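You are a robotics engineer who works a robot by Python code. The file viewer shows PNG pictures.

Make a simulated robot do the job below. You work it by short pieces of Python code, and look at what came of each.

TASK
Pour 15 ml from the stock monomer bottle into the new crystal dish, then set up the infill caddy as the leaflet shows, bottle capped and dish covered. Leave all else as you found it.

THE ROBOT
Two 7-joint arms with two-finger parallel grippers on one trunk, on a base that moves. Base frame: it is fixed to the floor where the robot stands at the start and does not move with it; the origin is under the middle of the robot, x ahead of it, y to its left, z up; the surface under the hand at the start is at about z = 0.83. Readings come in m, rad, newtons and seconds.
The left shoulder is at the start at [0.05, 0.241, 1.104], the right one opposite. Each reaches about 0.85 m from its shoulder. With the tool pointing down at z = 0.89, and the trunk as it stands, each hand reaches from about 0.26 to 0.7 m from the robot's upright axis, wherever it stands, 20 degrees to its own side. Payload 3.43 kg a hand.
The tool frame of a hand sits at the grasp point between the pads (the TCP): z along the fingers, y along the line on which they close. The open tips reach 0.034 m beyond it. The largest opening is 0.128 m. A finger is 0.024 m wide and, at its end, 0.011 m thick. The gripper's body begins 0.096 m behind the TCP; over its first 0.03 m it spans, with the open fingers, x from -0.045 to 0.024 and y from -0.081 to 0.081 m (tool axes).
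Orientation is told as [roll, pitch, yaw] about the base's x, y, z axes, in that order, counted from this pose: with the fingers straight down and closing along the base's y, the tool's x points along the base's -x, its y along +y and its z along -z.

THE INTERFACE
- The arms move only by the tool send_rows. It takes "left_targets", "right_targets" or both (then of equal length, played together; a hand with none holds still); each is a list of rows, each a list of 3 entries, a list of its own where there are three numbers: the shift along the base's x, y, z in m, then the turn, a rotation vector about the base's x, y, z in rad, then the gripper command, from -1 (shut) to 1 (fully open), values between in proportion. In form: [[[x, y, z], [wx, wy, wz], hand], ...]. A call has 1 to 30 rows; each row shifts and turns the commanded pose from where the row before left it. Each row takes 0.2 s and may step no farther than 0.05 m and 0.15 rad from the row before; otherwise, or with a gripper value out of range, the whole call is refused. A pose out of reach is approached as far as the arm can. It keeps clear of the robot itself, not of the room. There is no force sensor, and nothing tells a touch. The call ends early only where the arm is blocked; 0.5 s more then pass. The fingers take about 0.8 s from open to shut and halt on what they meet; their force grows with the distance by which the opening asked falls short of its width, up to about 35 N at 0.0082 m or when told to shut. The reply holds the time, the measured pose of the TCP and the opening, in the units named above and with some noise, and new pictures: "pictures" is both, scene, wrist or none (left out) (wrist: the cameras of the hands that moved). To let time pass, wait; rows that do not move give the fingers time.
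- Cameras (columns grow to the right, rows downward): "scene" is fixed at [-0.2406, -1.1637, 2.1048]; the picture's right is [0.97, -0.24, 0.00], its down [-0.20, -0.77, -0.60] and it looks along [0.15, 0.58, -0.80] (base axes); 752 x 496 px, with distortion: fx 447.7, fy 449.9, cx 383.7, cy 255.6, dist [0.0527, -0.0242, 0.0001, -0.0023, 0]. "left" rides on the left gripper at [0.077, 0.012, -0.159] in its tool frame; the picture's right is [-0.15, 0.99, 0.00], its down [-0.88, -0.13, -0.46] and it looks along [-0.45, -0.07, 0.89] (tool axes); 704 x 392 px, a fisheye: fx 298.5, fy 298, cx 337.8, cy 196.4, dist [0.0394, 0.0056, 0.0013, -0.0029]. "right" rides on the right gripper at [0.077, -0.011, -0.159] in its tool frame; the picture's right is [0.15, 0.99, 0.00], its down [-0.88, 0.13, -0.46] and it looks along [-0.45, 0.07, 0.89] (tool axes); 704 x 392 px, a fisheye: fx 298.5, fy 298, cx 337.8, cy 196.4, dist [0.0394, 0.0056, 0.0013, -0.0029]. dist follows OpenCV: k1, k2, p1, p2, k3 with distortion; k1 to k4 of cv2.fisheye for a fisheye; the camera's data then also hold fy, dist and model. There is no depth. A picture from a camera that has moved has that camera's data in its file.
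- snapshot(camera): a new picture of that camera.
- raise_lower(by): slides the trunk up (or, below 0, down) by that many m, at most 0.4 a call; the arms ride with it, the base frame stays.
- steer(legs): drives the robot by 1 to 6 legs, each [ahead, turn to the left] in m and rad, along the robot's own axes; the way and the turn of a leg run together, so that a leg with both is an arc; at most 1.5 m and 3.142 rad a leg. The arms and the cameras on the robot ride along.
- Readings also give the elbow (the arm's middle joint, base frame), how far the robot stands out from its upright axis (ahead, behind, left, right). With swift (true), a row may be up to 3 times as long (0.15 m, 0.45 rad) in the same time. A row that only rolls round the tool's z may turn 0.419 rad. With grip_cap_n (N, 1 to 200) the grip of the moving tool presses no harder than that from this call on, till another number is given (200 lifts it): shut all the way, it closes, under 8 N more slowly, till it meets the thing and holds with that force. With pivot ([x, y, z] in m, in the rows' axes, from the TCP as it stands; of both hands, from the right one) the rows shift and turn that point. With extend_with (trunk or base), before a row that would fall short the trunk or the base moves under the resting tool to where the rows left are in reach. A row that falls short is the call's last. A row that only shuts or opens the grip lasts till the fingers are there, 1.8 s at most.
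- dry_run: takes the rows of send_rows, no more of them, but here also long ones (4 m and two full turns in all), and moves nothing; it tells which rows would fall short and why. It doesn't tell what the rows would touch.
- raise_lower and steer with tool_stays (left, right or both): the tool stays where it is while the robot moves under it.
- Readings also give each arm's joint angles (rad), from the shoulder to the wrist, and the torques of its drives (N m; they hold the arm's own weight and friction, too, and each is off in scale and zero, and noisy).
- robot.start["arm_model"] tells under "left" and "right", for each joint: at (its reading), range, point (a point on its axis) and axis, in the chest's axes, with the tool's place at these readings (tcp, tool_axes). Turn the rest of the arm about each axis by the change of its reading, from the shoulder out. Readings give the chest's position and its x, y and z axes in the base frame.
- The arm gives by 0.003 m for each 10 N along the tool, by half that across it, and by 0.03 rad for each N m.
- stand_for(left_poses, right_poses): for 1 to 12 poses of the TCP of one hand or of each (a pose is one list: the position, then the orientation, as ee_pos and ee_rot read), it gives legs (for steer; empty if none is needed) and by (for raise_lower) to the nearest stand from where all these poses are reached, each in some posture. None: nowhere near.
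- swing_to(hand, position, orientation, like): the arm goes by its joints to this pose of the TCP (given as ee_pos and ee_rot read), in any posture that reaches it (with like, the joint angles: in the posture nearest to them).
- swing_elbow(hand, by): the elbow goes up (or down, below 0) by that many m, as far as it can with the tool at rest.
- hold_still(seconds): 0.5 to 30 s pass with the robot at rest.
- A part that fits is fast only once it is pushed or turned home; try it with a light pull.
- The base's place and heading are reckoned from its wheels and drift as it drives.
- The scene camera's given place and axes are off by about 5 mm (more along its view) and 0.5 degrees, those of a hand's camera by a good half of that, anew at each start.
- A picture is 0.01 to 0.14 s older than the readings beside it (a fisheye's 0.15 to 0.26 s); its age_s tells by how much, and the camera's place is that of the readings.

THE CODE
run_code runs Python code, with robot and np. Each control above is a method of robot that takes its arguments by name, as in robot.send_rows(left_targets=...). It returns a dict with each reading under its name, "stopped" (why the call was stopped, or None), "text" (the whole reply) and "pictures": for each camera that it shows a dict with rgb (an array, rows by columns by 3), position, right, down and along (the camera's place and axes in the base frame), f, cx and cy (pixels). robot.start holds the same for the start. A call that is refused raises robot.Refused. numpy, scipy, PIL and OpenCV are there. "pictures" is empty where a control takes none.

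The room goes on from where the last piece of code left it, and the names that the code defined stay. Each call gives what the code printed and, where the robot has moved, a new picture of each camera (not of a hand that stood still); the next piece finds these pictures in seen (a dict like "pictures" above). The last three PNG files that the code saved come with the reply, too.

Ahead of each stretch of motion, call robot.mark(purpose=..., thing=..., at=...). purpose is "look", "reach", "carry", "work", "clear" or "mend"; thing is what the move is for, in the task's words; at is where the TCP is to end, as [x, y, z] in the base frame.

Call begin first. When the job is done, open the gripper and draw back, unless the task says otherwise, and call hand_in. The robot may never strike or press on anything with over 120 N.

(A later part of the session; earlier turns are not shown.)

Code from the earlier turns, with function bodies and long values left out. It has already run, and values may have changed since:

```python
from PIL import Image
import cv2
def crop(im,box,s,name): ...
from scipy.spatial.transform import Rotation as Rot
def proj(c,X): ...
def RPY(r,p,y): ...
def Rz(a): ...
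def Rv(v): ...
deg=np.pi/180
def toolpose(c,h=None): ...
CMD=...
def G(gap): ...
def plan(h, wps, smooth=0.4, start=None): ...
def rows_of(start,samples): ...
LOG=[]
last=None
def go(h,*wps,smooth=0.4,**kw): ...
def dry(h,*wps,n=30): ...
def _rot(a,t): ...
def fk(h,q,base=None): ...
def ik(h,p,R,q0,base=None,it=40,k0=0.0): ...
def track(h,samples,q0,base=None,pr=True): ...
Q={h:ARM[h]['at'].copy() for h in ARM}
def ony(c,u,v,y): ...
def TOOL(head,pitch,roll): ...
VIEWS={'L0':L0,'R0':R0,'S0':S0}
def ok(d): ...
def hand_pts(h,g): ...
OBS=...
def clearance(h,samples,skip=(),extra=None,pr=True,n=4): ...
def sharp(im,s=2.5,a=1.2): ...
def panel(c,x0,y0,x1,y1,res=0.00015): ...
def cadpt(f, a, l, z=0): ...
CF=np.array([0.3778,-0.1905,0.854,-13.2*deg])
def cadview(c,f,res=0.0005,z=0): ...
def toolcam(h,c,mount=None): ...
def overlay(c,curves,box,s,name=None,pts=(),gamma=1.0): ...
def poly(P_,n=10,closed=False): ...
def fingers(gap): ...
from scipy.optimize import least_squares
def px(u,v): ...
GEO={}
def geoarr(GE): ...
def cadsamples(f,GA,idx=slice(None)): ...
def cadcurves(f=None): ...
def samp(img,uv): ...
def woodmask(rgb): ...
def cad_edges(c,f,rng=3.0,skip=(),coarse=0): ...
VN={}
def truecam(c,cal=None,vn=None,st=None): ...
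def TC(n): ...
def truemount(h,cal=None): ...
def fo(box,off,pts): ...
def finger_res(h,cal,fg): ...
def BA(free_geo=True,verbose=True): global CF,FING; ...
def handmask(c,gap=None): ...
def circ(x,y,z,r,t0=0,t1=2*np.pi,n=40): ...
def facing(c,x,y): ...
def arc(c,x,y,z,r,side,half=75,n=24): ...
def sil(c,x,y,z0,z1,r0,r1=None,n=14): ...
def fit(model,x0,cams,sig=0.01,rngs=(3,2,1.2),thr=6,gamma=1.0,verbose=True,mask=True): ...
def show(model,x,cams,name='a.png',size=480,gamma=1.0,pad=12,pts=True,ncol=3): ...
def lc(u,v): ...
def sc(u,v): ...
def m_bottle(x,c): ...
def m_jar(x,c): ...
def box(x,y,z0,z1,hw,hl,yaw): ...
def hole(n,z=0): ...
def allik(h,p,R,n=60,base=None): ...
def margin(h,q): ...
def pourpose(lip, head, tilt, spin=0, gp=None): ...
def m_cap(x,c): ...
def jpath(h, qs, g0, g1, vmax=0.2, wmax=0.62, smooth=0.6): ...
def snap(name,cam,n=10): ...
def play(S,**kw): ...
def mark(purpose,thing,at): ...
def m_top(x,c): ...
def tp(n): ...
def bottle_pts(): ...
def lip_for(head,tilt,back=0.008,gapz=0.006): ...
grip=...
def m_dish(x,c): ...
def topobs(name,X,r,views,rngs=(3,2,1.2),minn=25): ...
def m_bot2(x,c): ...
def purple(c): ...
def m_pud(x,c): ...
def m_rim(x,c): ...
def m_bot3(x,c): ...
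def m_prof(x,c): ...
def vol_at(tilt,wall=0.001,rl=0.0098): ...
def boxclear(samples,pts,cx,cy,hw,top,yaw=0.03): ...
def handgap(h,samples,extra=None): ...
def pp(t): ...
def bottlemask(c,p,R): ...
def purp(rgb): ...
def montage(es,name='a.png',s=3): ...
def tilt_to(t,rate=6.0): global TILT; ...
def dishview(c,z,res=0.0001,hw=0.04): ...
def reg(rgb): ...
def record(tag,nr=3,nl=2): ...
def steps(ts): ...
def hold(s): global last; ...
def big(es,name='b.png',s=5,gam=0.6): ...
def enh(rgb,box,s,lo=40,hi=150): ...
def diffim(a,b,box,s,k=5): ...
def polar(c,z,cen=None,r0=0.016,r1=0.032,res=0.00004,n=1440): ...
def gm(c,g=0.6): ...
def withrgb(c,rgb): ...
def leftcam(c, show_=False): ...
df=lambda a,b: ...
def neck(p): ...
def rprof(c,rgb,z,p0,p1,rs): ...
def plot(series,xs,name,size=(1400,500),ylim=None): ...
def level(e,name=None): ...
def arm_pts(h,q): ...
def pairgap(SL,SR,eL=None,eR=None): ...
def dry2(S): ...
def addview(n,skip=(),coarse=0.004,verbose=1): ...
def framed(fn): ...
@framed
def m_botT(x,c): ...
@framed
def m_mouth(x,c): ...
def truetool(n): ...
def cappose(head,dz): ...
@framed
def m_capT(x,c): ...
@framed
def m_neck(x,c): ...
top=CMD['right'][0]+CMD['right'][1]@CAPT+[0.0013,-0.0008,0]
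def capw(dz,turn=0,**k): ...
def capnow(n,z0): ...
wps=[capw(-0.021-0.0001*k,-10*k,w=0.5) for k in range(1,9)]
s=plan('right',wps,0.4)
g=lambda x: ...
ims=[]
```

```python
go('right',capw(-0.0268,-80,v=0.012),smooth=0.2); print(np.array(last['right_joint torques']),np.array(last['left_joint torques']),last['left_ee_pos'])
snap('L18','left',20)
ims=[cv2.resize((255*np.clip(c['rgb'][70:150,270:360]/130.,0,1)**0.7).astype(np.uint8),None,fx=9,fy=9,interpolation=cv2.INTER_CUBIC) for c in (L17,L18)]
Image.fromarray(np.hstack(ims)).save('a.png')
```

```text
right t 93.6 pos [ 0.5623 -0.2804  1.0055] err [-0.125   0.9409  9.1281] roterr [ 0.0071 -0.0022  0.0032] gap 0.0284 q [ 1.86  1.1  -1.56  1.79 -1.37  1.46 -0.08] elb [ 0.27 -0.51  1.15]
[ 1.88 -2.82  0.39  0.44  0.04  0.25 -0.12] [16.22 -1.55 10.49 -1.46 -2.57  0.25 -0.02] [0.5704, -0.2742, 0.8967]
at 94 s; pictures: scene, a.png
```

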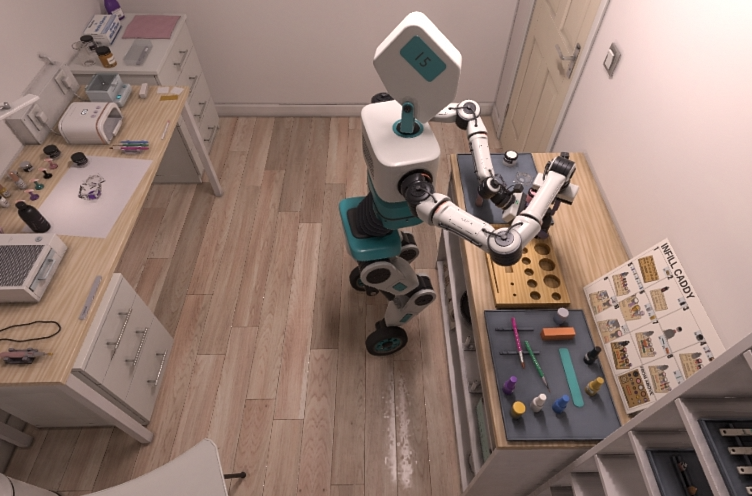

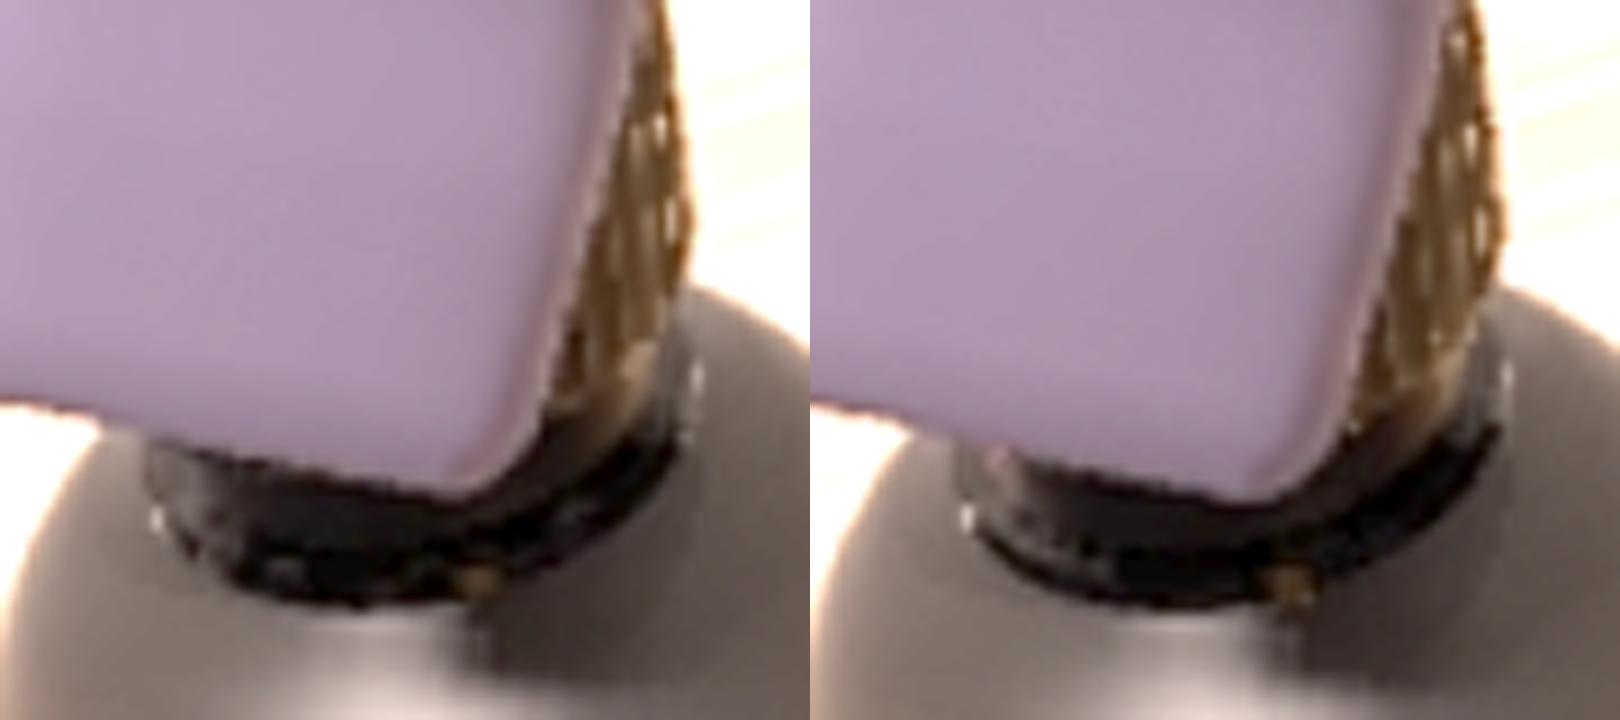

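```python
def rolls(h,ang,step=0.36,g=None):
    # pure roll about the tool's z, eased
    n=int(np.ceil(abs(ang)/step))+1; w=np.ones(n); w[0]=w[-1]=0.5; a=np.cumsum(w)/w.sum()*ang; p,R,g0=CMD[h]
    return [[p,R@Rz(x),g0 if g is None else g] for x in a]
ax=top[:2].copy(); ZT=0.9805
go('right',capw(-0.0185,-80,v=0.03),smooth=0.2)
grip('right',G(0.043))
pv=np.array([*ax,ZT-0.011+0.034])
go('right',dict(p=pv,R=TOOL(55,0,180)),smooth=0.2)
s=rolls('right',-140*deg); print(handgap('right',s))
d=robot.dry_run(right_targets=rows_of(CMD['right'],s)); print(d['text'])
if ok(d):
    play({'right':s}); snap('L19','left'); crop(L19,(240,0,400,160),6,'a.png')
```

```text
right t 94.5 pos [ 0.5633 -0.2803  1.0072] err [0.875  1.0409 2.5281] roterr [0.0029 0.0007 0.0008] gap 0.0284 q [ 1.87  1.1  -1.55  1.79 -1.37  1.47 -0.08] elb [ 0.27 -0.51  1.15]
right t 95.4 pos [ 0.5632 -0.2806  1.0052] err [0.775  0.7409 0.5281] roterr [0.0002 0.0007 0.0011] gap 0.0437 q [ 1.86  1.1  -1.56  1.79 -1.37  1.47 -0.07] elb [ 0.27 -0.51  1.16]
right t 96.7 pos [ 0.569  -0.2749  1.003 ] err [-0.5 -0.2 -0.5] roterr [ 0.0008 -0.0006 -0.0033] gap 0.0437 q [ 1.89  0.82 -1.62  1.52 -1.36  1.76 -0.23] elb [ 0.34 -0.45  1.18]
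0.03546951207463504
every row is in reach
right t 98.6 pos [ 0.5696 -0.273   1.0042] err [0.1 1.7 0.7] roterr [-0.0039 -0.001   0.0032] gap 0.0437 q [ 1.82  0.81 -1.5   1.52 -1.41  1.83 -2.68] elb [ 0.34 -0.45  1.16]
at 99 s; pictures: scene, right, a.png
```

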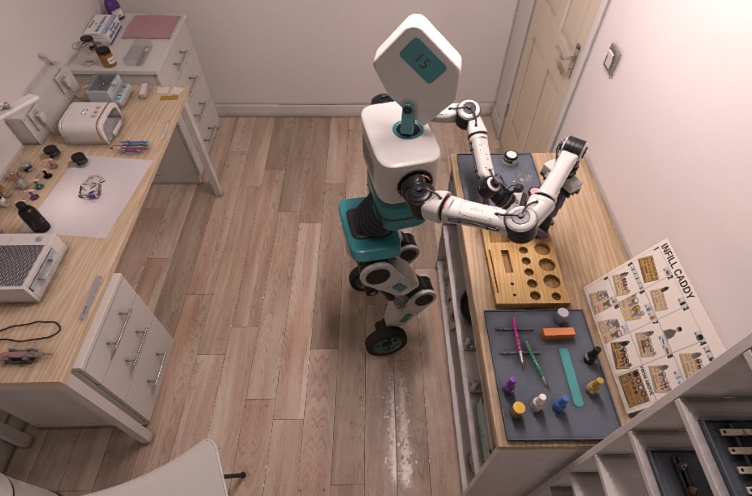

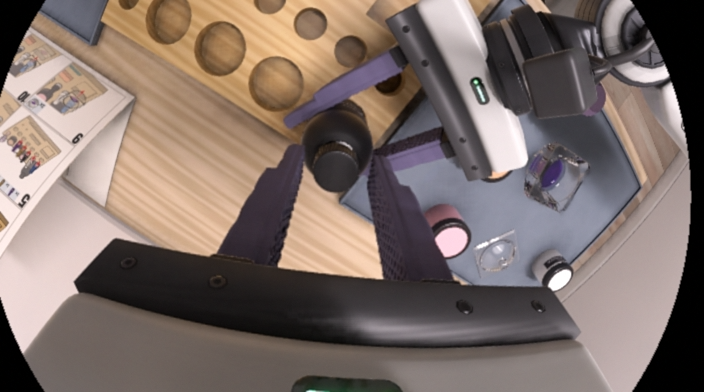

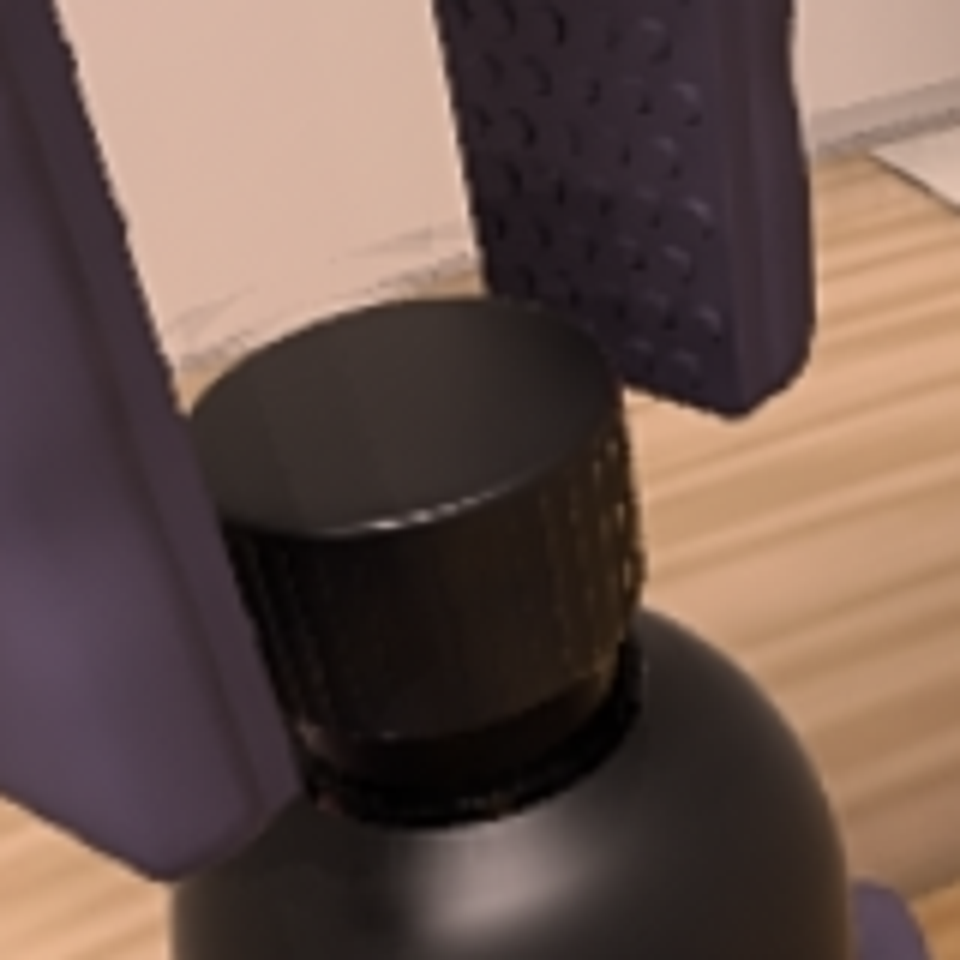

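```python
def capz(c,z0,name='a.png'):
    cc=withrgb(TC('L15'),c['rgb']); x=fit(m_capT,[0.5683,-0.2748,z0,0,0,0.0145,0.0165],[cc],sig=[.0001,.0001,.01,.002,.002,.0001,.0001],rngs=(4,3,2,1.2),gamma=0.6,mask=False,thr=4,verbose=False)
    print('cap top z %.4f'%x[2]); return show(m_capT,x,[cc],name,size=600,gamma=0.55,pad=25)
capz(L16,0.9812); i1=capz(L19,0.9805)
grip('right',-1)
go('right',dict(p=CMD['right'][0]-[0,0,0.002]),smooth=0.0)
play({'right':rolls('right',75*deg,0.3)}); print(np.array(last['right_joint torques']),np.array(last['left_joint torques']))
snap('L20','left'); i2=capz(L20,0.980); Image.fromarray(np.hstack([i1,i2])).save('a.png')
```

```text
cap top z 0.9821
cap top z 0.9809
right t 99.6 pos [ 0.5697 -0.2734  1.0042] err [0.2 1.3 0.7] roterr [-0.0044  0.0009  0.0012] gap 0.0288 q [ 1.82  0.81 -1.5   1.51 -1.41  1.83 -2.68] elb [ 0.34 -0.45  1.16]
right t 100.3 pos [ 0.5703 -0.2739  1.0021] err [0.8 0.8 0.6] roterr [-0.0053 -0.0035  0.0012] gap 0.0288 q [ 1.82  0.81 -1.52  1.52 -1.41  1.81 -2.67] elb [ 0.34 -0.45  1.16]
right t 101.8 pos [ 0.5708 -0.2743  1.0019] err [1.3 0.4 0.4] roterr [ 0.0016  0.0032 -0.0048] gap 0.0288 q [ 1.88  0.81 -1.59  1.51 -1.37  1.79 -1.37] elb [ 0.34 -0.45  1.17]
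[ 8.65 -2.25  3.73 -1.04  0.27 -0.15  0.03] [13.91  0.17  7.56 -1.65 -1.58 -0.09  0.05]
cap top z 0.9803
at 102 s; pictures: scene, right, a.png
```

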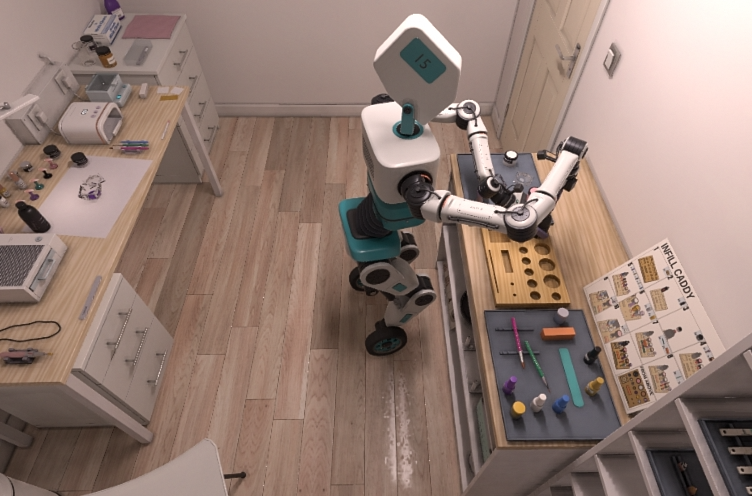

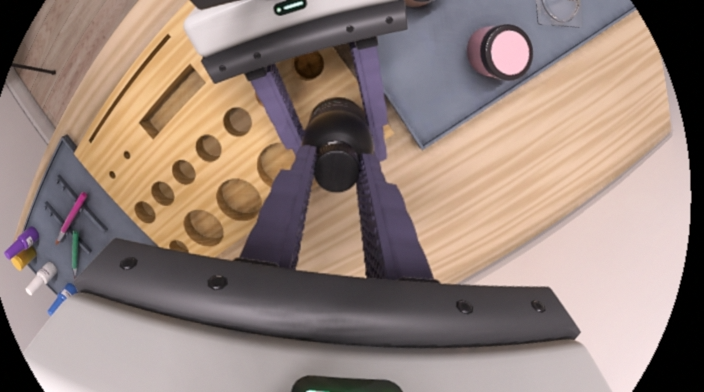

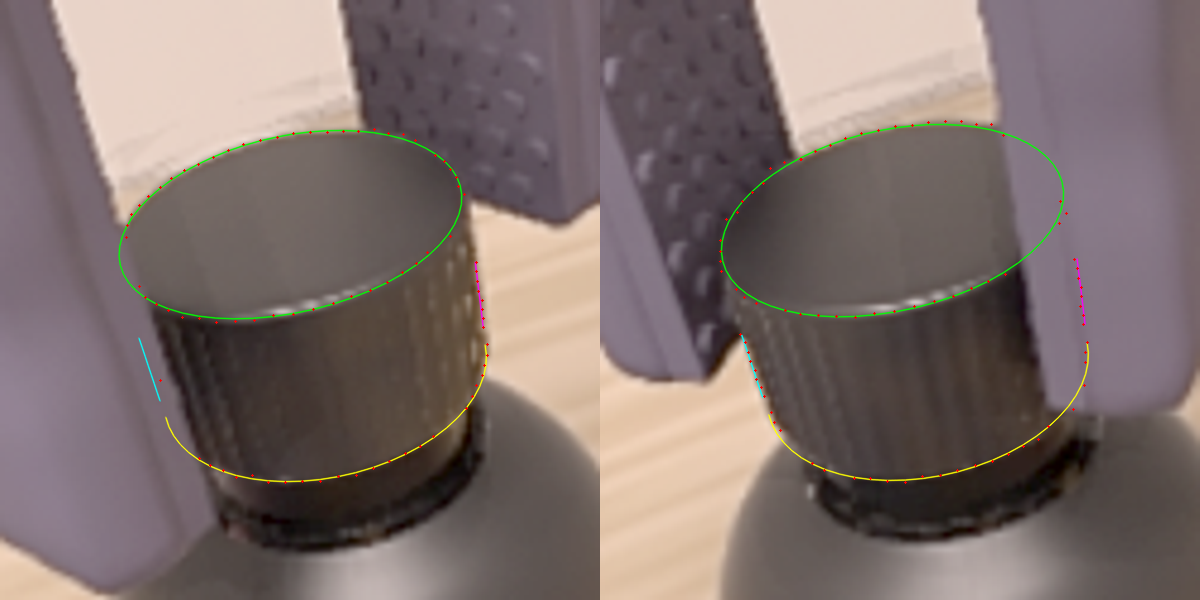

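```python
s=rolls('right',235*deg,0.33); print(handgap('right',s))
d=robot.dry_run(right_targets=rows_of(CMD['right'],s)); print(d['text'])
if ok(d):
    play({'right':s}); print(np.array(last['right_joint torques']),np.array(last['left_joint torques']))
    snap('L21','left'); capz(L21,0.9785)
```

```text
0.02810821894418442
every row is in reach
right t 105.5 pos [ 0.5696 -0.275   1.0013] err [ 0.1 -0.3 -0.2] roterr [ 0.0005 -0.0036 -0.0055] gap 0.0288 q [ 2.05  0.8  -1.85  1.52 -1.25  1.66  2.7 ] elb [ 0.33 -0.45  1.2 ]
[11.17 -2.88  5.37 -2.69  0.24  0.12 -0.04] [10.92  0.13  4.96 -1.28 -0.14 -0.11  0.05]
Traceback (most recent call last):
  File "code77", line 6, in <module>
    snap('L21','left'); capz(L21,0.9785)
                        ~~~~^^^^^^^^^^^^
  File "code76", line 3, in capz
    cc=withrgb(TC('L15'),c['rgb']); x=fit(m_capT,[0.5683,-0.2748,z0,0,0,0.0145,0.0165],[cc],sig=[.0001,.0001,.01,.002,.002,.0001,.0001],rngs=(4,3,2,1.2),gamma=0.6,mask=False,thr=4,verbose=False)
                                      ~~~^^^^^^^^^^^^^^^^^^^^^^^^^^^^^^^^^^^^^^^^^^^^^^^^^^^^^^^^^^^^^^^^^^^^^^^^^^^^^^^^^^^^^^^^^^^^^^^^^^^^^^^^^^^^^^^^^^^^^^^^^^^^^^^^^^^^^^^^^^^^^^^^^^^^^^^^^
  File "code19", line 39, in fit
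    r=least_squares(res,x,loss='cauchy',f_scale=1.0,x_scale=0.001); x=r.x
  File "code19", line 38, in res
    def res(x): return np.concatenate([((proj(c,np.vstack(model(x,c))[i])-e)*n).sum(1)/(0.8 if c['cam']=='scene' else 0.5) for c,(i,e,n) in zip(cams,E) if len(i)]+[(x-mu)/sig])
                                                ~~~~~~~~~~~~~~~~~~~~~^^^
IndexError: index 90 is out of bounds for axis 0 with size 90
at 106 s; pictures: scene, right
```

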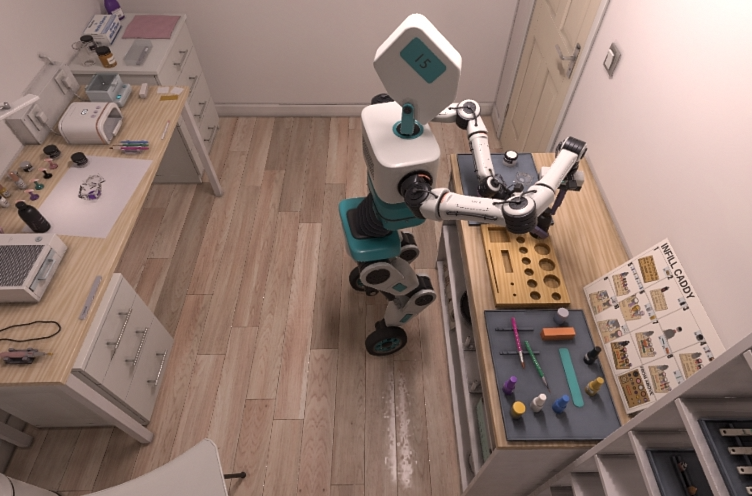

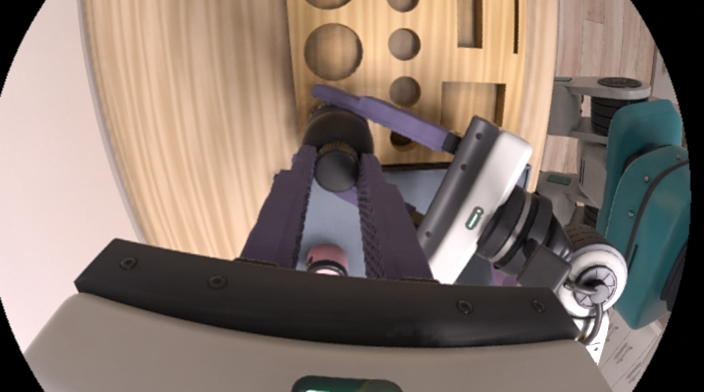

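```python
grip('right',G(0.043))
s=rolls('right',-310*deg,0.41)
d=robot.dry_run(right_targets=rows_of(CMD['right'],s)); print(d['text'])
if ok(d):
    play({'right':s}); snap('L22','left'); capz(L22,0.978)
```

```text
right t 106.9 pos [ 0.5701 -0.275   1.0014] err [ 0.6 -0.3 -0.1] roterr [ 0.0004  0.0031 -0.0055] gap 0.0426 q [ 2.05  0.79 -1.85  1.51 -1.24  1.66  2.7 ] elb [ 0.33 -0.45  1.21]
every row is in reach
right t 110.4 pos [ 0.5699 -0.2745  1.0008] err [ 0.4  0.2 -0.7] roterr [ 0.0034 -0.0011  0.0042] gap 0.0426 q [ 1.83  0.81 -1.52  1.52 -1.4   1.81 -2.68] elb [ 0.34 -0.45  1.16]
cap top z 0.9776
at 110 s; pictures: scene, right, a.png
```

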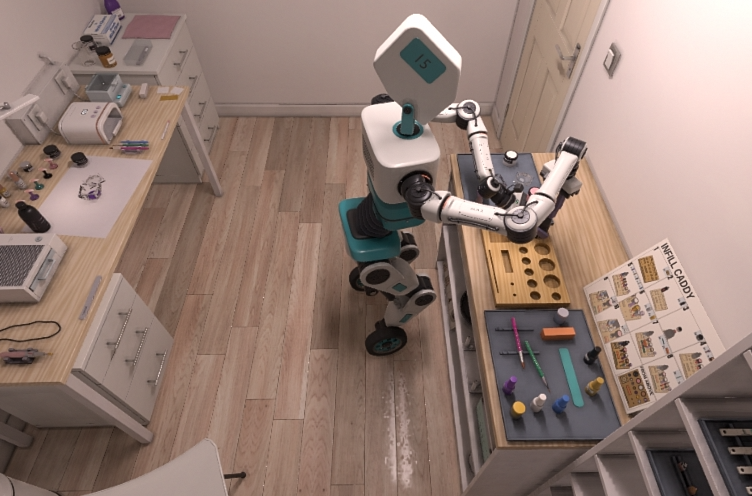

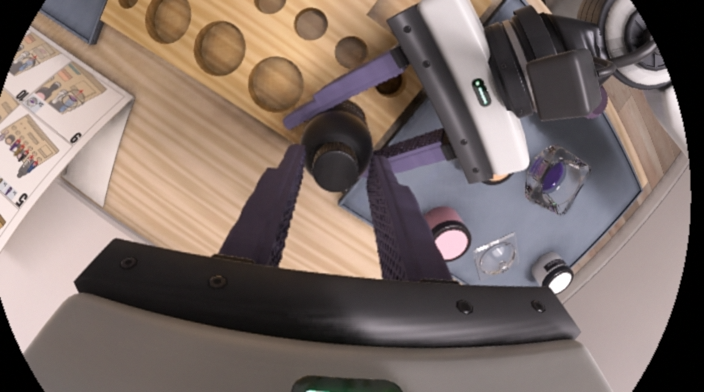

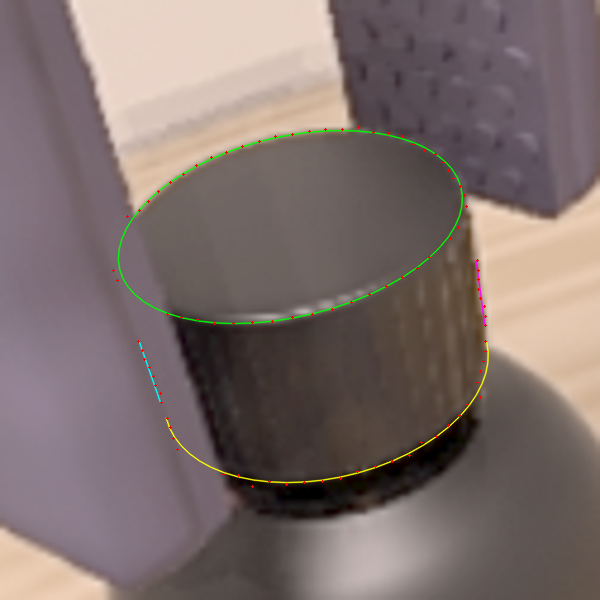

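```python
grip('right',-1)
go('right',dict(p=CMD['right'][0]-[0,0,0.0018]),smooth=0.0)
tot=0
for a in (130,50,45,45,40):
    play({'right':rolls('right',a*deg,0.28)},verbose=False); tot+=a
    re=Rot.from_matrix(RPY(*last['right_ee_rot'])@CMD['right'][1].T).as_rotvec()[2]
    print(tot,'roll err %.4f'%re,last['right_joint torques'],last['left_joint torques'],last['right_ee_pos'],Q['right'][6])
    if abs(last['right_joint torques'][6])>0.35: break
snap('L23','left'); crop(L23,(200,0,500,290),3.5,'b.png')
```

```text
right t 111.9 pos [ 0.5695 -0.2737  1.0014] err [ 0.   1.  -0.1] roterr [-0.0002 -0.0032 -0.0028] gap 0.0287 q [ 1.83  0.82 -1.52  1.52 -1.4   1.81 -2.67] elb [ 0.34 -0.45  1.16]
right t 112.4 pos [ 0.5697 -0.2738  1.0011] err [0.2 0.9 1.4] roterr [ 0.0008 -0.0029 -0.0028] gap 0.0287 q [ 1.83  0.82 -1.52  1.52 -1.4   1.81 -2.67] elb [ 0.34 -0.45  1.16]
130 roll err 0.0291 [9.03, -1.23, 4.33, -2.5, 0.11, 0.1, 0.8] [13.46, 0.91, 6.56, -2.34, -0.53, -1.15, 0.45] [0.5693, -0.2751, 0.9996] -0.44
at 115 s; pictures: scene, right, b.png
```

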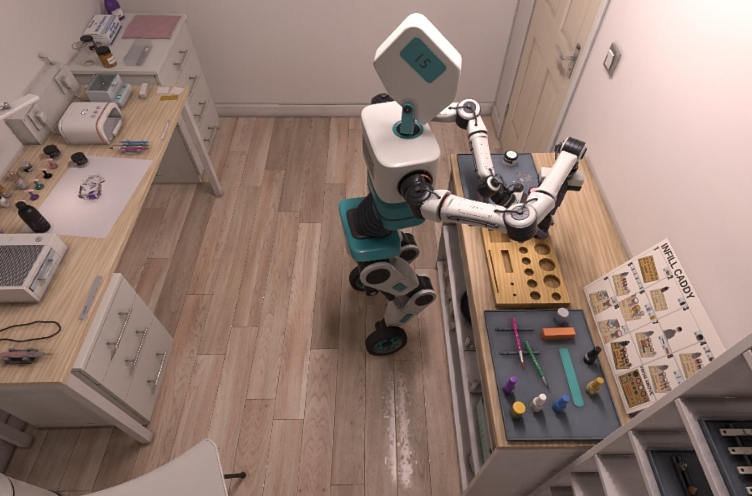

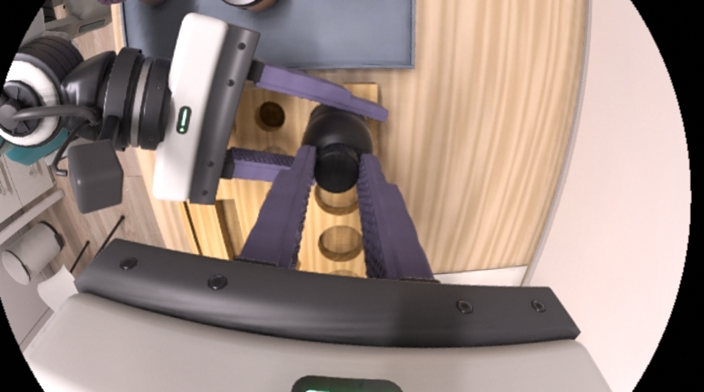

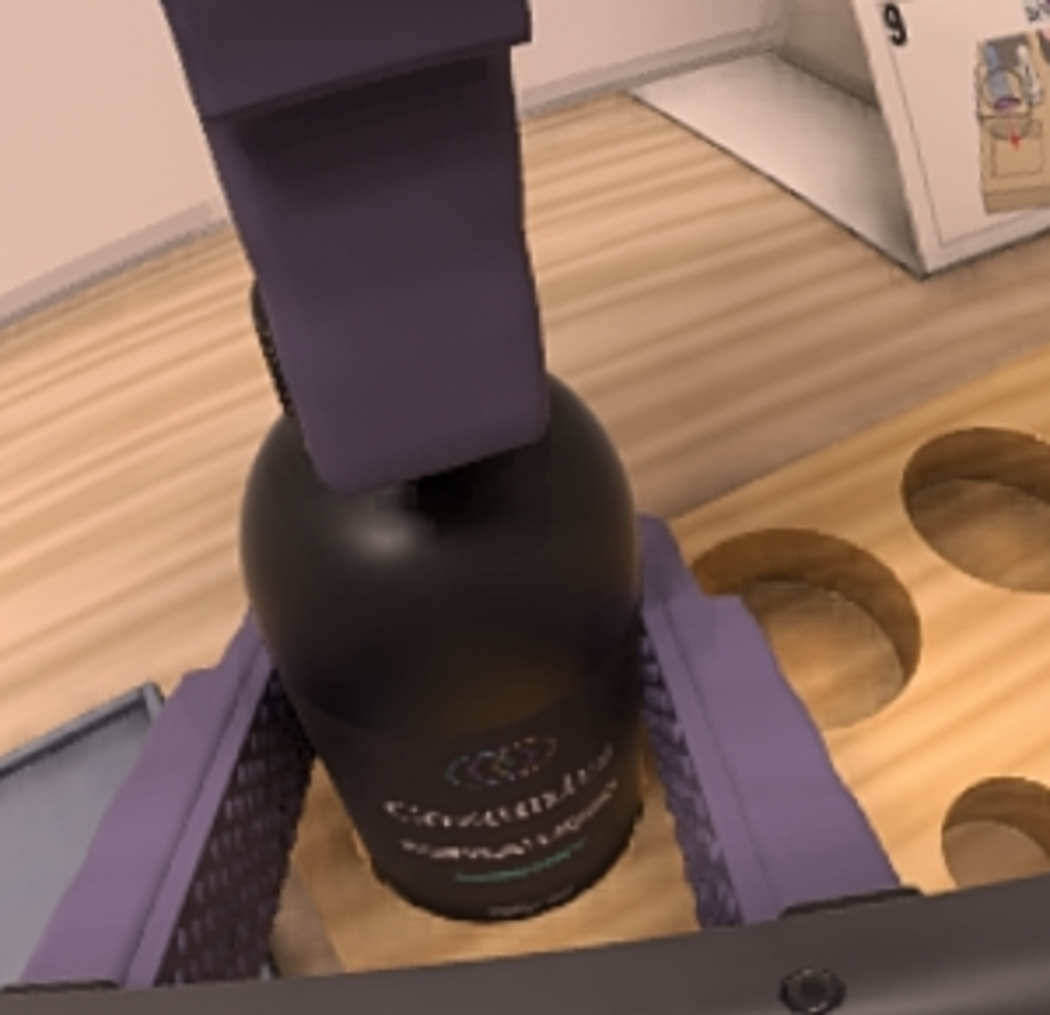

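```python
mark('clear','stock monomer bottle',[0.40,0.29,1.06])
grip('right',G(0.05))
grip('left',G(0.08))
snap('L24','left'); capz(L24,0.976,'a.png') if False else None
pl=CMD['left'][0]; zl=CMD['left'][1][:,2]
wl=[dict(p=pl-0.075*zl+[0,0,0.02],v=0.15),dict(p=[0.45,-0.05,1.03],R=TOOL(-28,35,180)),dict(p=[0.40,0.29,1.06],R=TOOL(-10,12,180))]
wr=[dict(p=CMD['right'][0]+[0,0,0.035],g=G(0.06),v=0.08)]
SL=plan('left',wl,0.5); SR=plan('right',wr,0.4)
clearance('left',SL); track('left',SL,Q['left']); g_=pairgap(SL,SR)
if g_>0.015 and ok(dry2({'left':SL,'right':SR})):
    play({'left':SL,'right':SR}); snap('R24','right'); snap('L25','left'); crop(R24,(0,0,704,392),2,'a.png')
```

```text
right t 115.9 pos [ 0.5692 -0.2751  0.9995] err [-0.3 -0.4 -0.2] roterr [ 0.0005 -0.0013 -0.0059] gap 0.0506 q [ 1.9   0.82 -1.63  1.53 -1.36  1.76 -0.4 ] elb [ 0.34 -0.46  1.18]
left t 116.6 pos [ 0.5692 -0.2747  0.8981] err [-2.0464 -0.6311  0.3   ] roterr [-0.0015  0.0012 -0.0043] gap 0.0801 q [ 1.6  -0.3  -1.91  1.4   0.46 -0.98 -1.48] elb [0.41 0.13 1.1 ]
left clear: bottle 0.009@1, ojar 0.021@0, desk 0.042@0, dust 0.047@3
left err 0.0000 margin 0.12 minelbz 1.10 q [ 2.1   1.28 -1.4   2.24  1.98 -1.85 -2.28] elbow [0.21 0.53 1.16]
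hand-hand 0.036@0 arm 0.105@0
19 every row is in reach
left t 120.9 pos [0.3986 0.2897 1.0595] err [-1.4 -0.3 -0.5] roterr [-0.0075  0.0028 -0.0037] gap 0.0801 q [ 1.96  1.28 -1.25  2.25  1.97 -1.88 -2.26] elb [0.22 0.53 1.15]
right t 120.9 pos [ 0.5678 -0.2746  1.0339] err [-1.7  0.1 -0.8] roterr [ 0.0036 -0.0017  0.0011] gap 0.0597 q [ 1.94  0.79 -1.6   1.48 -1.33  1.83 -0.42] elb [ 0.34 -0.45  1.19]
at 121 s; pictures: scene, right, left, a.png
```

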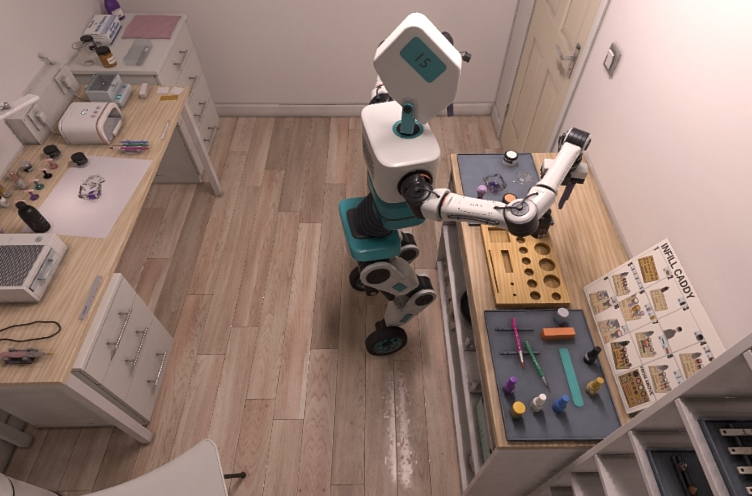

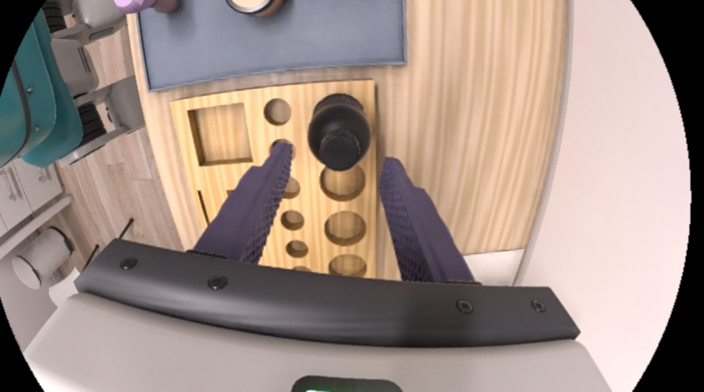

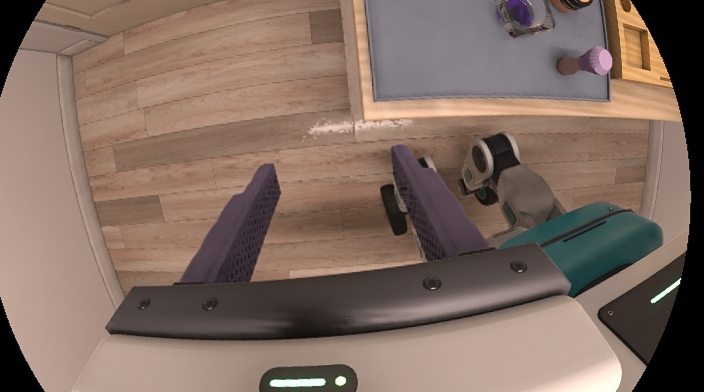

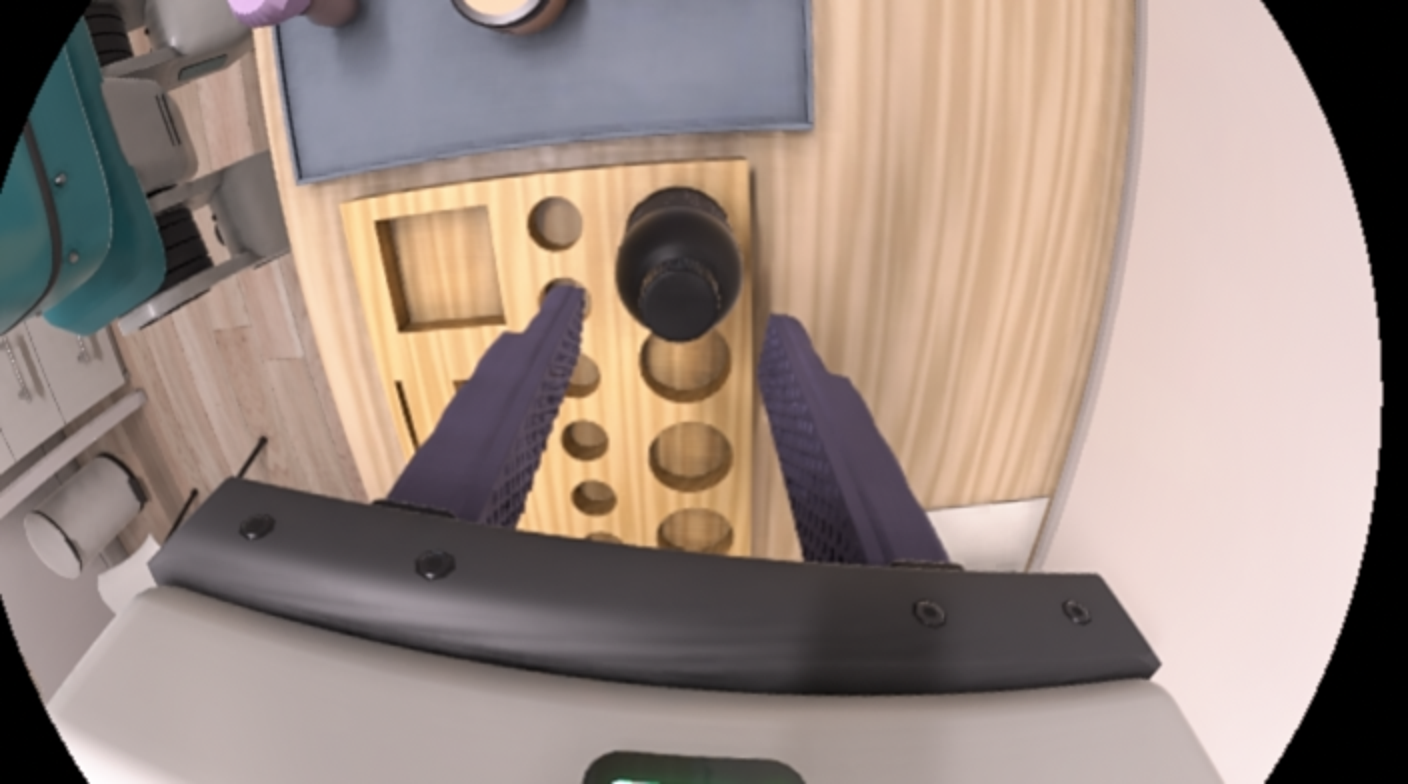

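```python
FILLED=['H1']
def regview(n,coarse=0.005,verbose=True,sp=0.003,sr=0.002):
    c=VIEWS[n]; vn=np.zeros(6); GA=geoarr(GEO); sg=np.array([sp,sp,0.001,sr,sr,2*sr])
    for rng,co in((2.0,coarse),(1.3,0)):
        idx,e_,nn=cad_edges(truecam(c,vn=vn),CF,rng,coarse=co,skip=FILLED); X=cadsamples(CF,GA,idx)
        r=least_squares(lambda v:np.r_[((proj(truecam(c,vn=v),X)-e_)*nn).sum(1)/0.4,v/sg],vn,loss='cauchy',x_scale=0.001); vn=r.x
    VN[n]=vn; regview.E=(idx,e_,nn)
    if verbose: print(n,'reg',len(idx),(vn*1000).round(1),'med px %.2f'%(np.median(np.abs(r.fun[:-6]))*0.4))
    return TC(n)
regview('R24'); crop(L24,(240,40,400,200),5,'b.png')
NV=[30]
def look(h,reg_=False,n=10):
    NV[0]+=1; nm=h[0].upper()+str(NV[0]); snap(nm,h,n); VIEWS[nm]['cmd']=(CMD[h][0].copy(),CMD[h][1].copy())
    if reg_: regview(nm)
    return nm
def run(h,wps,smooth=0.4,skip=(),extra=None,minc=0.004,frm=0,**kw):
    s=plan(h,wps,smooth); held=[[p,R,(g if g>-1 else G(last[h+'_finger_gap']))] for p,R,g in s]
    c=clearance(h,held[frm:],skip=skip,extra=extra)
    if c<minc: raise RuntimeError('too close')
    ii=np.linspace(0,len(s)-1,min(len(s),30)).round().astype(int); d=robot.dry_run(**{h+'_targets':rows_of(CMD[h],[s[i] for i in ii])})
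    if not ok(d): raise RuntimeError(d['text'])
    return play({h:s},**kw)
ROW=CF[3]/deg+90
def at(pt,R,d=0.024): return np.array(pt)-d*R[:,2]   # TCP that puts the pad point d beyond it at pt
Rj=TOOL(ROW,0,180); pj=at([0.637,-0.1038,0.8755],Rj)
mark('reach','pink jar',pj)
run('right',[dict(p=[0.62,-0.15,1.02],R=Rj,g=G(0.072)),dict(p=pj+[0,0,0.06]),dict(p=pj,v=0.1)],smooth=0.5,skip=['pjar'])
grip('right',-1); n1=look('right'); crop(VIEWS[n1],(240,90,440,290),5,'a.png')
```

```text
R24 reg 187 [-0.8  0.7 -0.1  1.9 -0.2 -1.5] med px 0.15
right clear: bottle 0.022@1, ojar 0.031@10, desk 0.032@10, lid 0.053@10
right t 123.6 pos [ 0.6382 -0.1052  0.8986] err [ 1.2 -1.4 -0.9] roterr [ 0.0036  0.0022 -0.0002] gap 0.0718 q [ 1.69  0.3  -1.68  1.14 -1.44  1.56 -0.51] elb [ 0.42 -0.31  1.14]
right t 124.7 pos [ 0.6378 -0.105   0.8984] err [ 0.8 -1.2 -1.1] roterr [0.0029 0.0034 0.0028] gap 0.0539 q [ 1.69  0.3  -1.68  1.14 -1.44  1.55 -0.5 ] elb [ 0.42 -0.31  1.14]
at 125 s; pictures: scene, right, b.png, a.png
```

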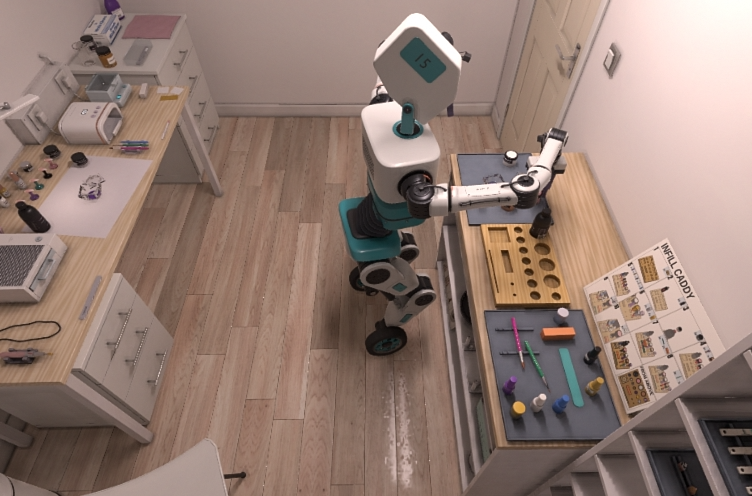

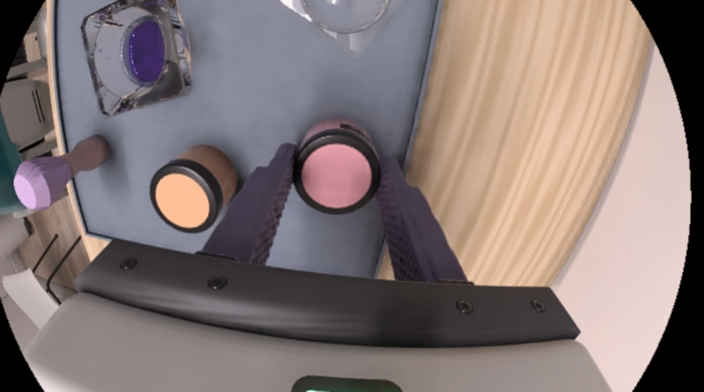

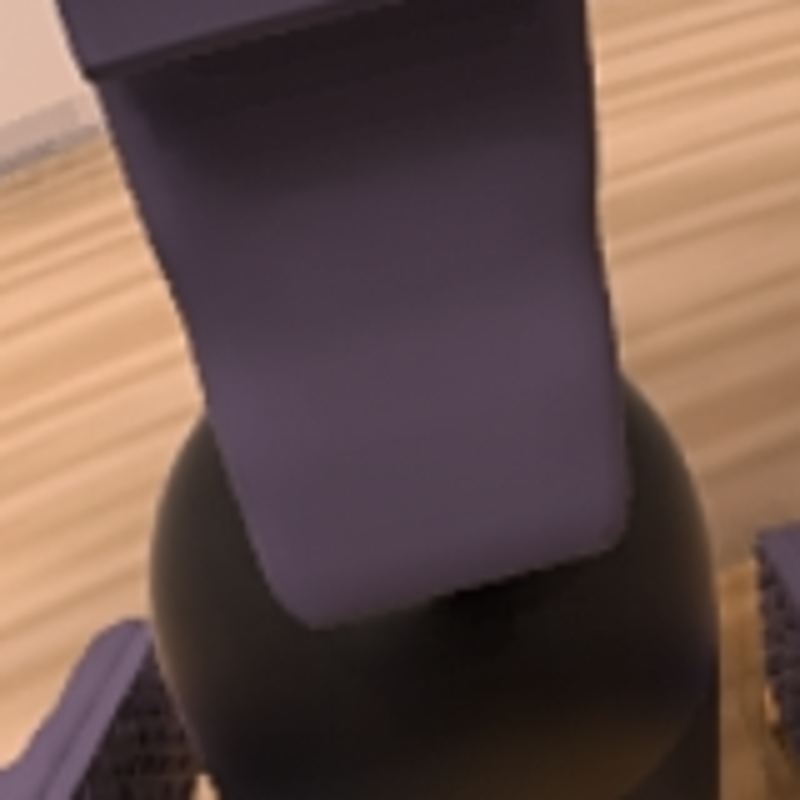

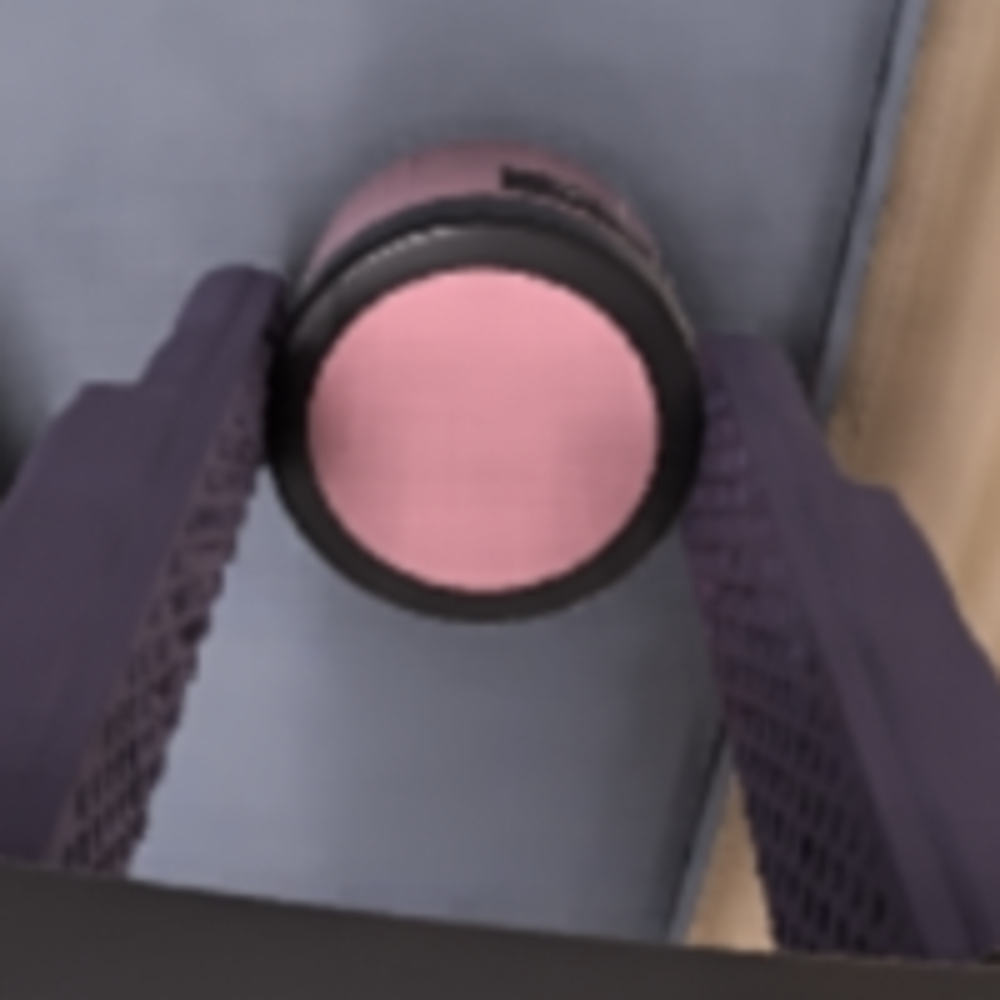

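```python
def cylpts(c_tool,axis_tool,r,h0,h1):
    a=np.array(axis_tool); u=np.cross(a,[0,1,0.]); u/=np.linalg.norm(u); v=np.cross(a,u)
    return np.array([c_tool+a*h_+r*(np.cos(t)*u+np.sin(t)*v) for h_ in np.linspace(h0,h1,4) for t in np.linspace(0,2*np.pi,14,endpoint=False)])
HELD={}
def hold_top(n,xy,ztop,r,height,rb,name='a.png',**k):
    c=TC(n); x=fit(m_top,[*xy,ztop,r],[c],sig=[.004,.004,1e-5,.001],rngs=(5,3,2,1.2),**k); p,R=truetool(n)
    HELD.update(top=R.T@(x[:3]-p),up=R.T@[0,0,1.],h=height,r=rb,zg=VIEWS[n]['cmd'][0][2],zt=p[2]); HELD['pts']=cylpts(HELD['top'],HELD['up'],rb,-height,0)
    print('in hand',HELD['top']*1000); return show(m_top,x,[c],name,size=600,pad=20)
def over(hn,R,lift):
    b=R@(HELD['top']-HELD['h']*HELD['up']); H=hole(hn); return np.array([H[0]-b[0],H[1]-b[1],HELD['zg']+0.001+lift])
def held_offset(hn,h='right',name='a.png',box_=(200,60,480,290),s=4):
    n=look(h,True); p,R=truetool(n); top=p+R@HELD['top']; bot=top-HELD['h']*(R@HELD['up']); H=hole(hn); d=H-bot
    print('hole - base mm',(d*1000).round(1),'lean',(R@HELD['up'])[:2].round(4))
    overlay(TC(n),[circ(*top,HELD.get('rt',0.0212)),circ(*bot,HELD['r'])]+[circ(*H,GEO[hn][2])],box_,s,name,pts=regview.E[1]); return d
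hold_top(n1,(0.637,-0.1038),0.8858,0.0212,0.049,0.0265); del OBS['pjar']
ph=over('H2',Rj,0.028); mark('carry','pink jar',over('H2',Rj,0))
p0=CMD['right'][0]
run('right',[dict(p=p0+[0.004,-0.005,0.045],v=0.12),dict(p=[0.665,-0.25,0.95]),dict(p=[0.645,-0.35,0.95]),dict(p=ph+[0,0,0.015],v=0.15),dict(p=ph,v=0.08)],smooth=0.5,extra=HELD['pts'],frm=1)
d=held_offset('H2')
```

```text
fit [ 0.6356 -0.103   0.8858  0.0212] +- [0.1 0.1 0.  0.1] n [40] med px 0.08
in hand [ 1.1255 -0.1717 12.4807]
right clear: bottle 0.014@6, desk 0.022@0, lid 0.037@0, ojar 0.043@0
right t 128.0 pos [ 0.5505 -0.3474  0.9283] err [-0.4683 -0.0495 -0.2   ] roterr [-0.0039  0.005   0.0008] gap 0.0539 q [ 1.79  1.03 -1.68  1.63 -1.46  1.65 -0.74] elb [ 0.29 -0.5   1.14]
R32 reg 163 [ 0.3 -1.1  0.8 -0.8 -1.4  2. ] med px 0.12
hole - base mm [ 1.5 -0.6 -8.5] lean [0.0003 0.005 ]
at 128 s; pictures: scene, right, a.png
```

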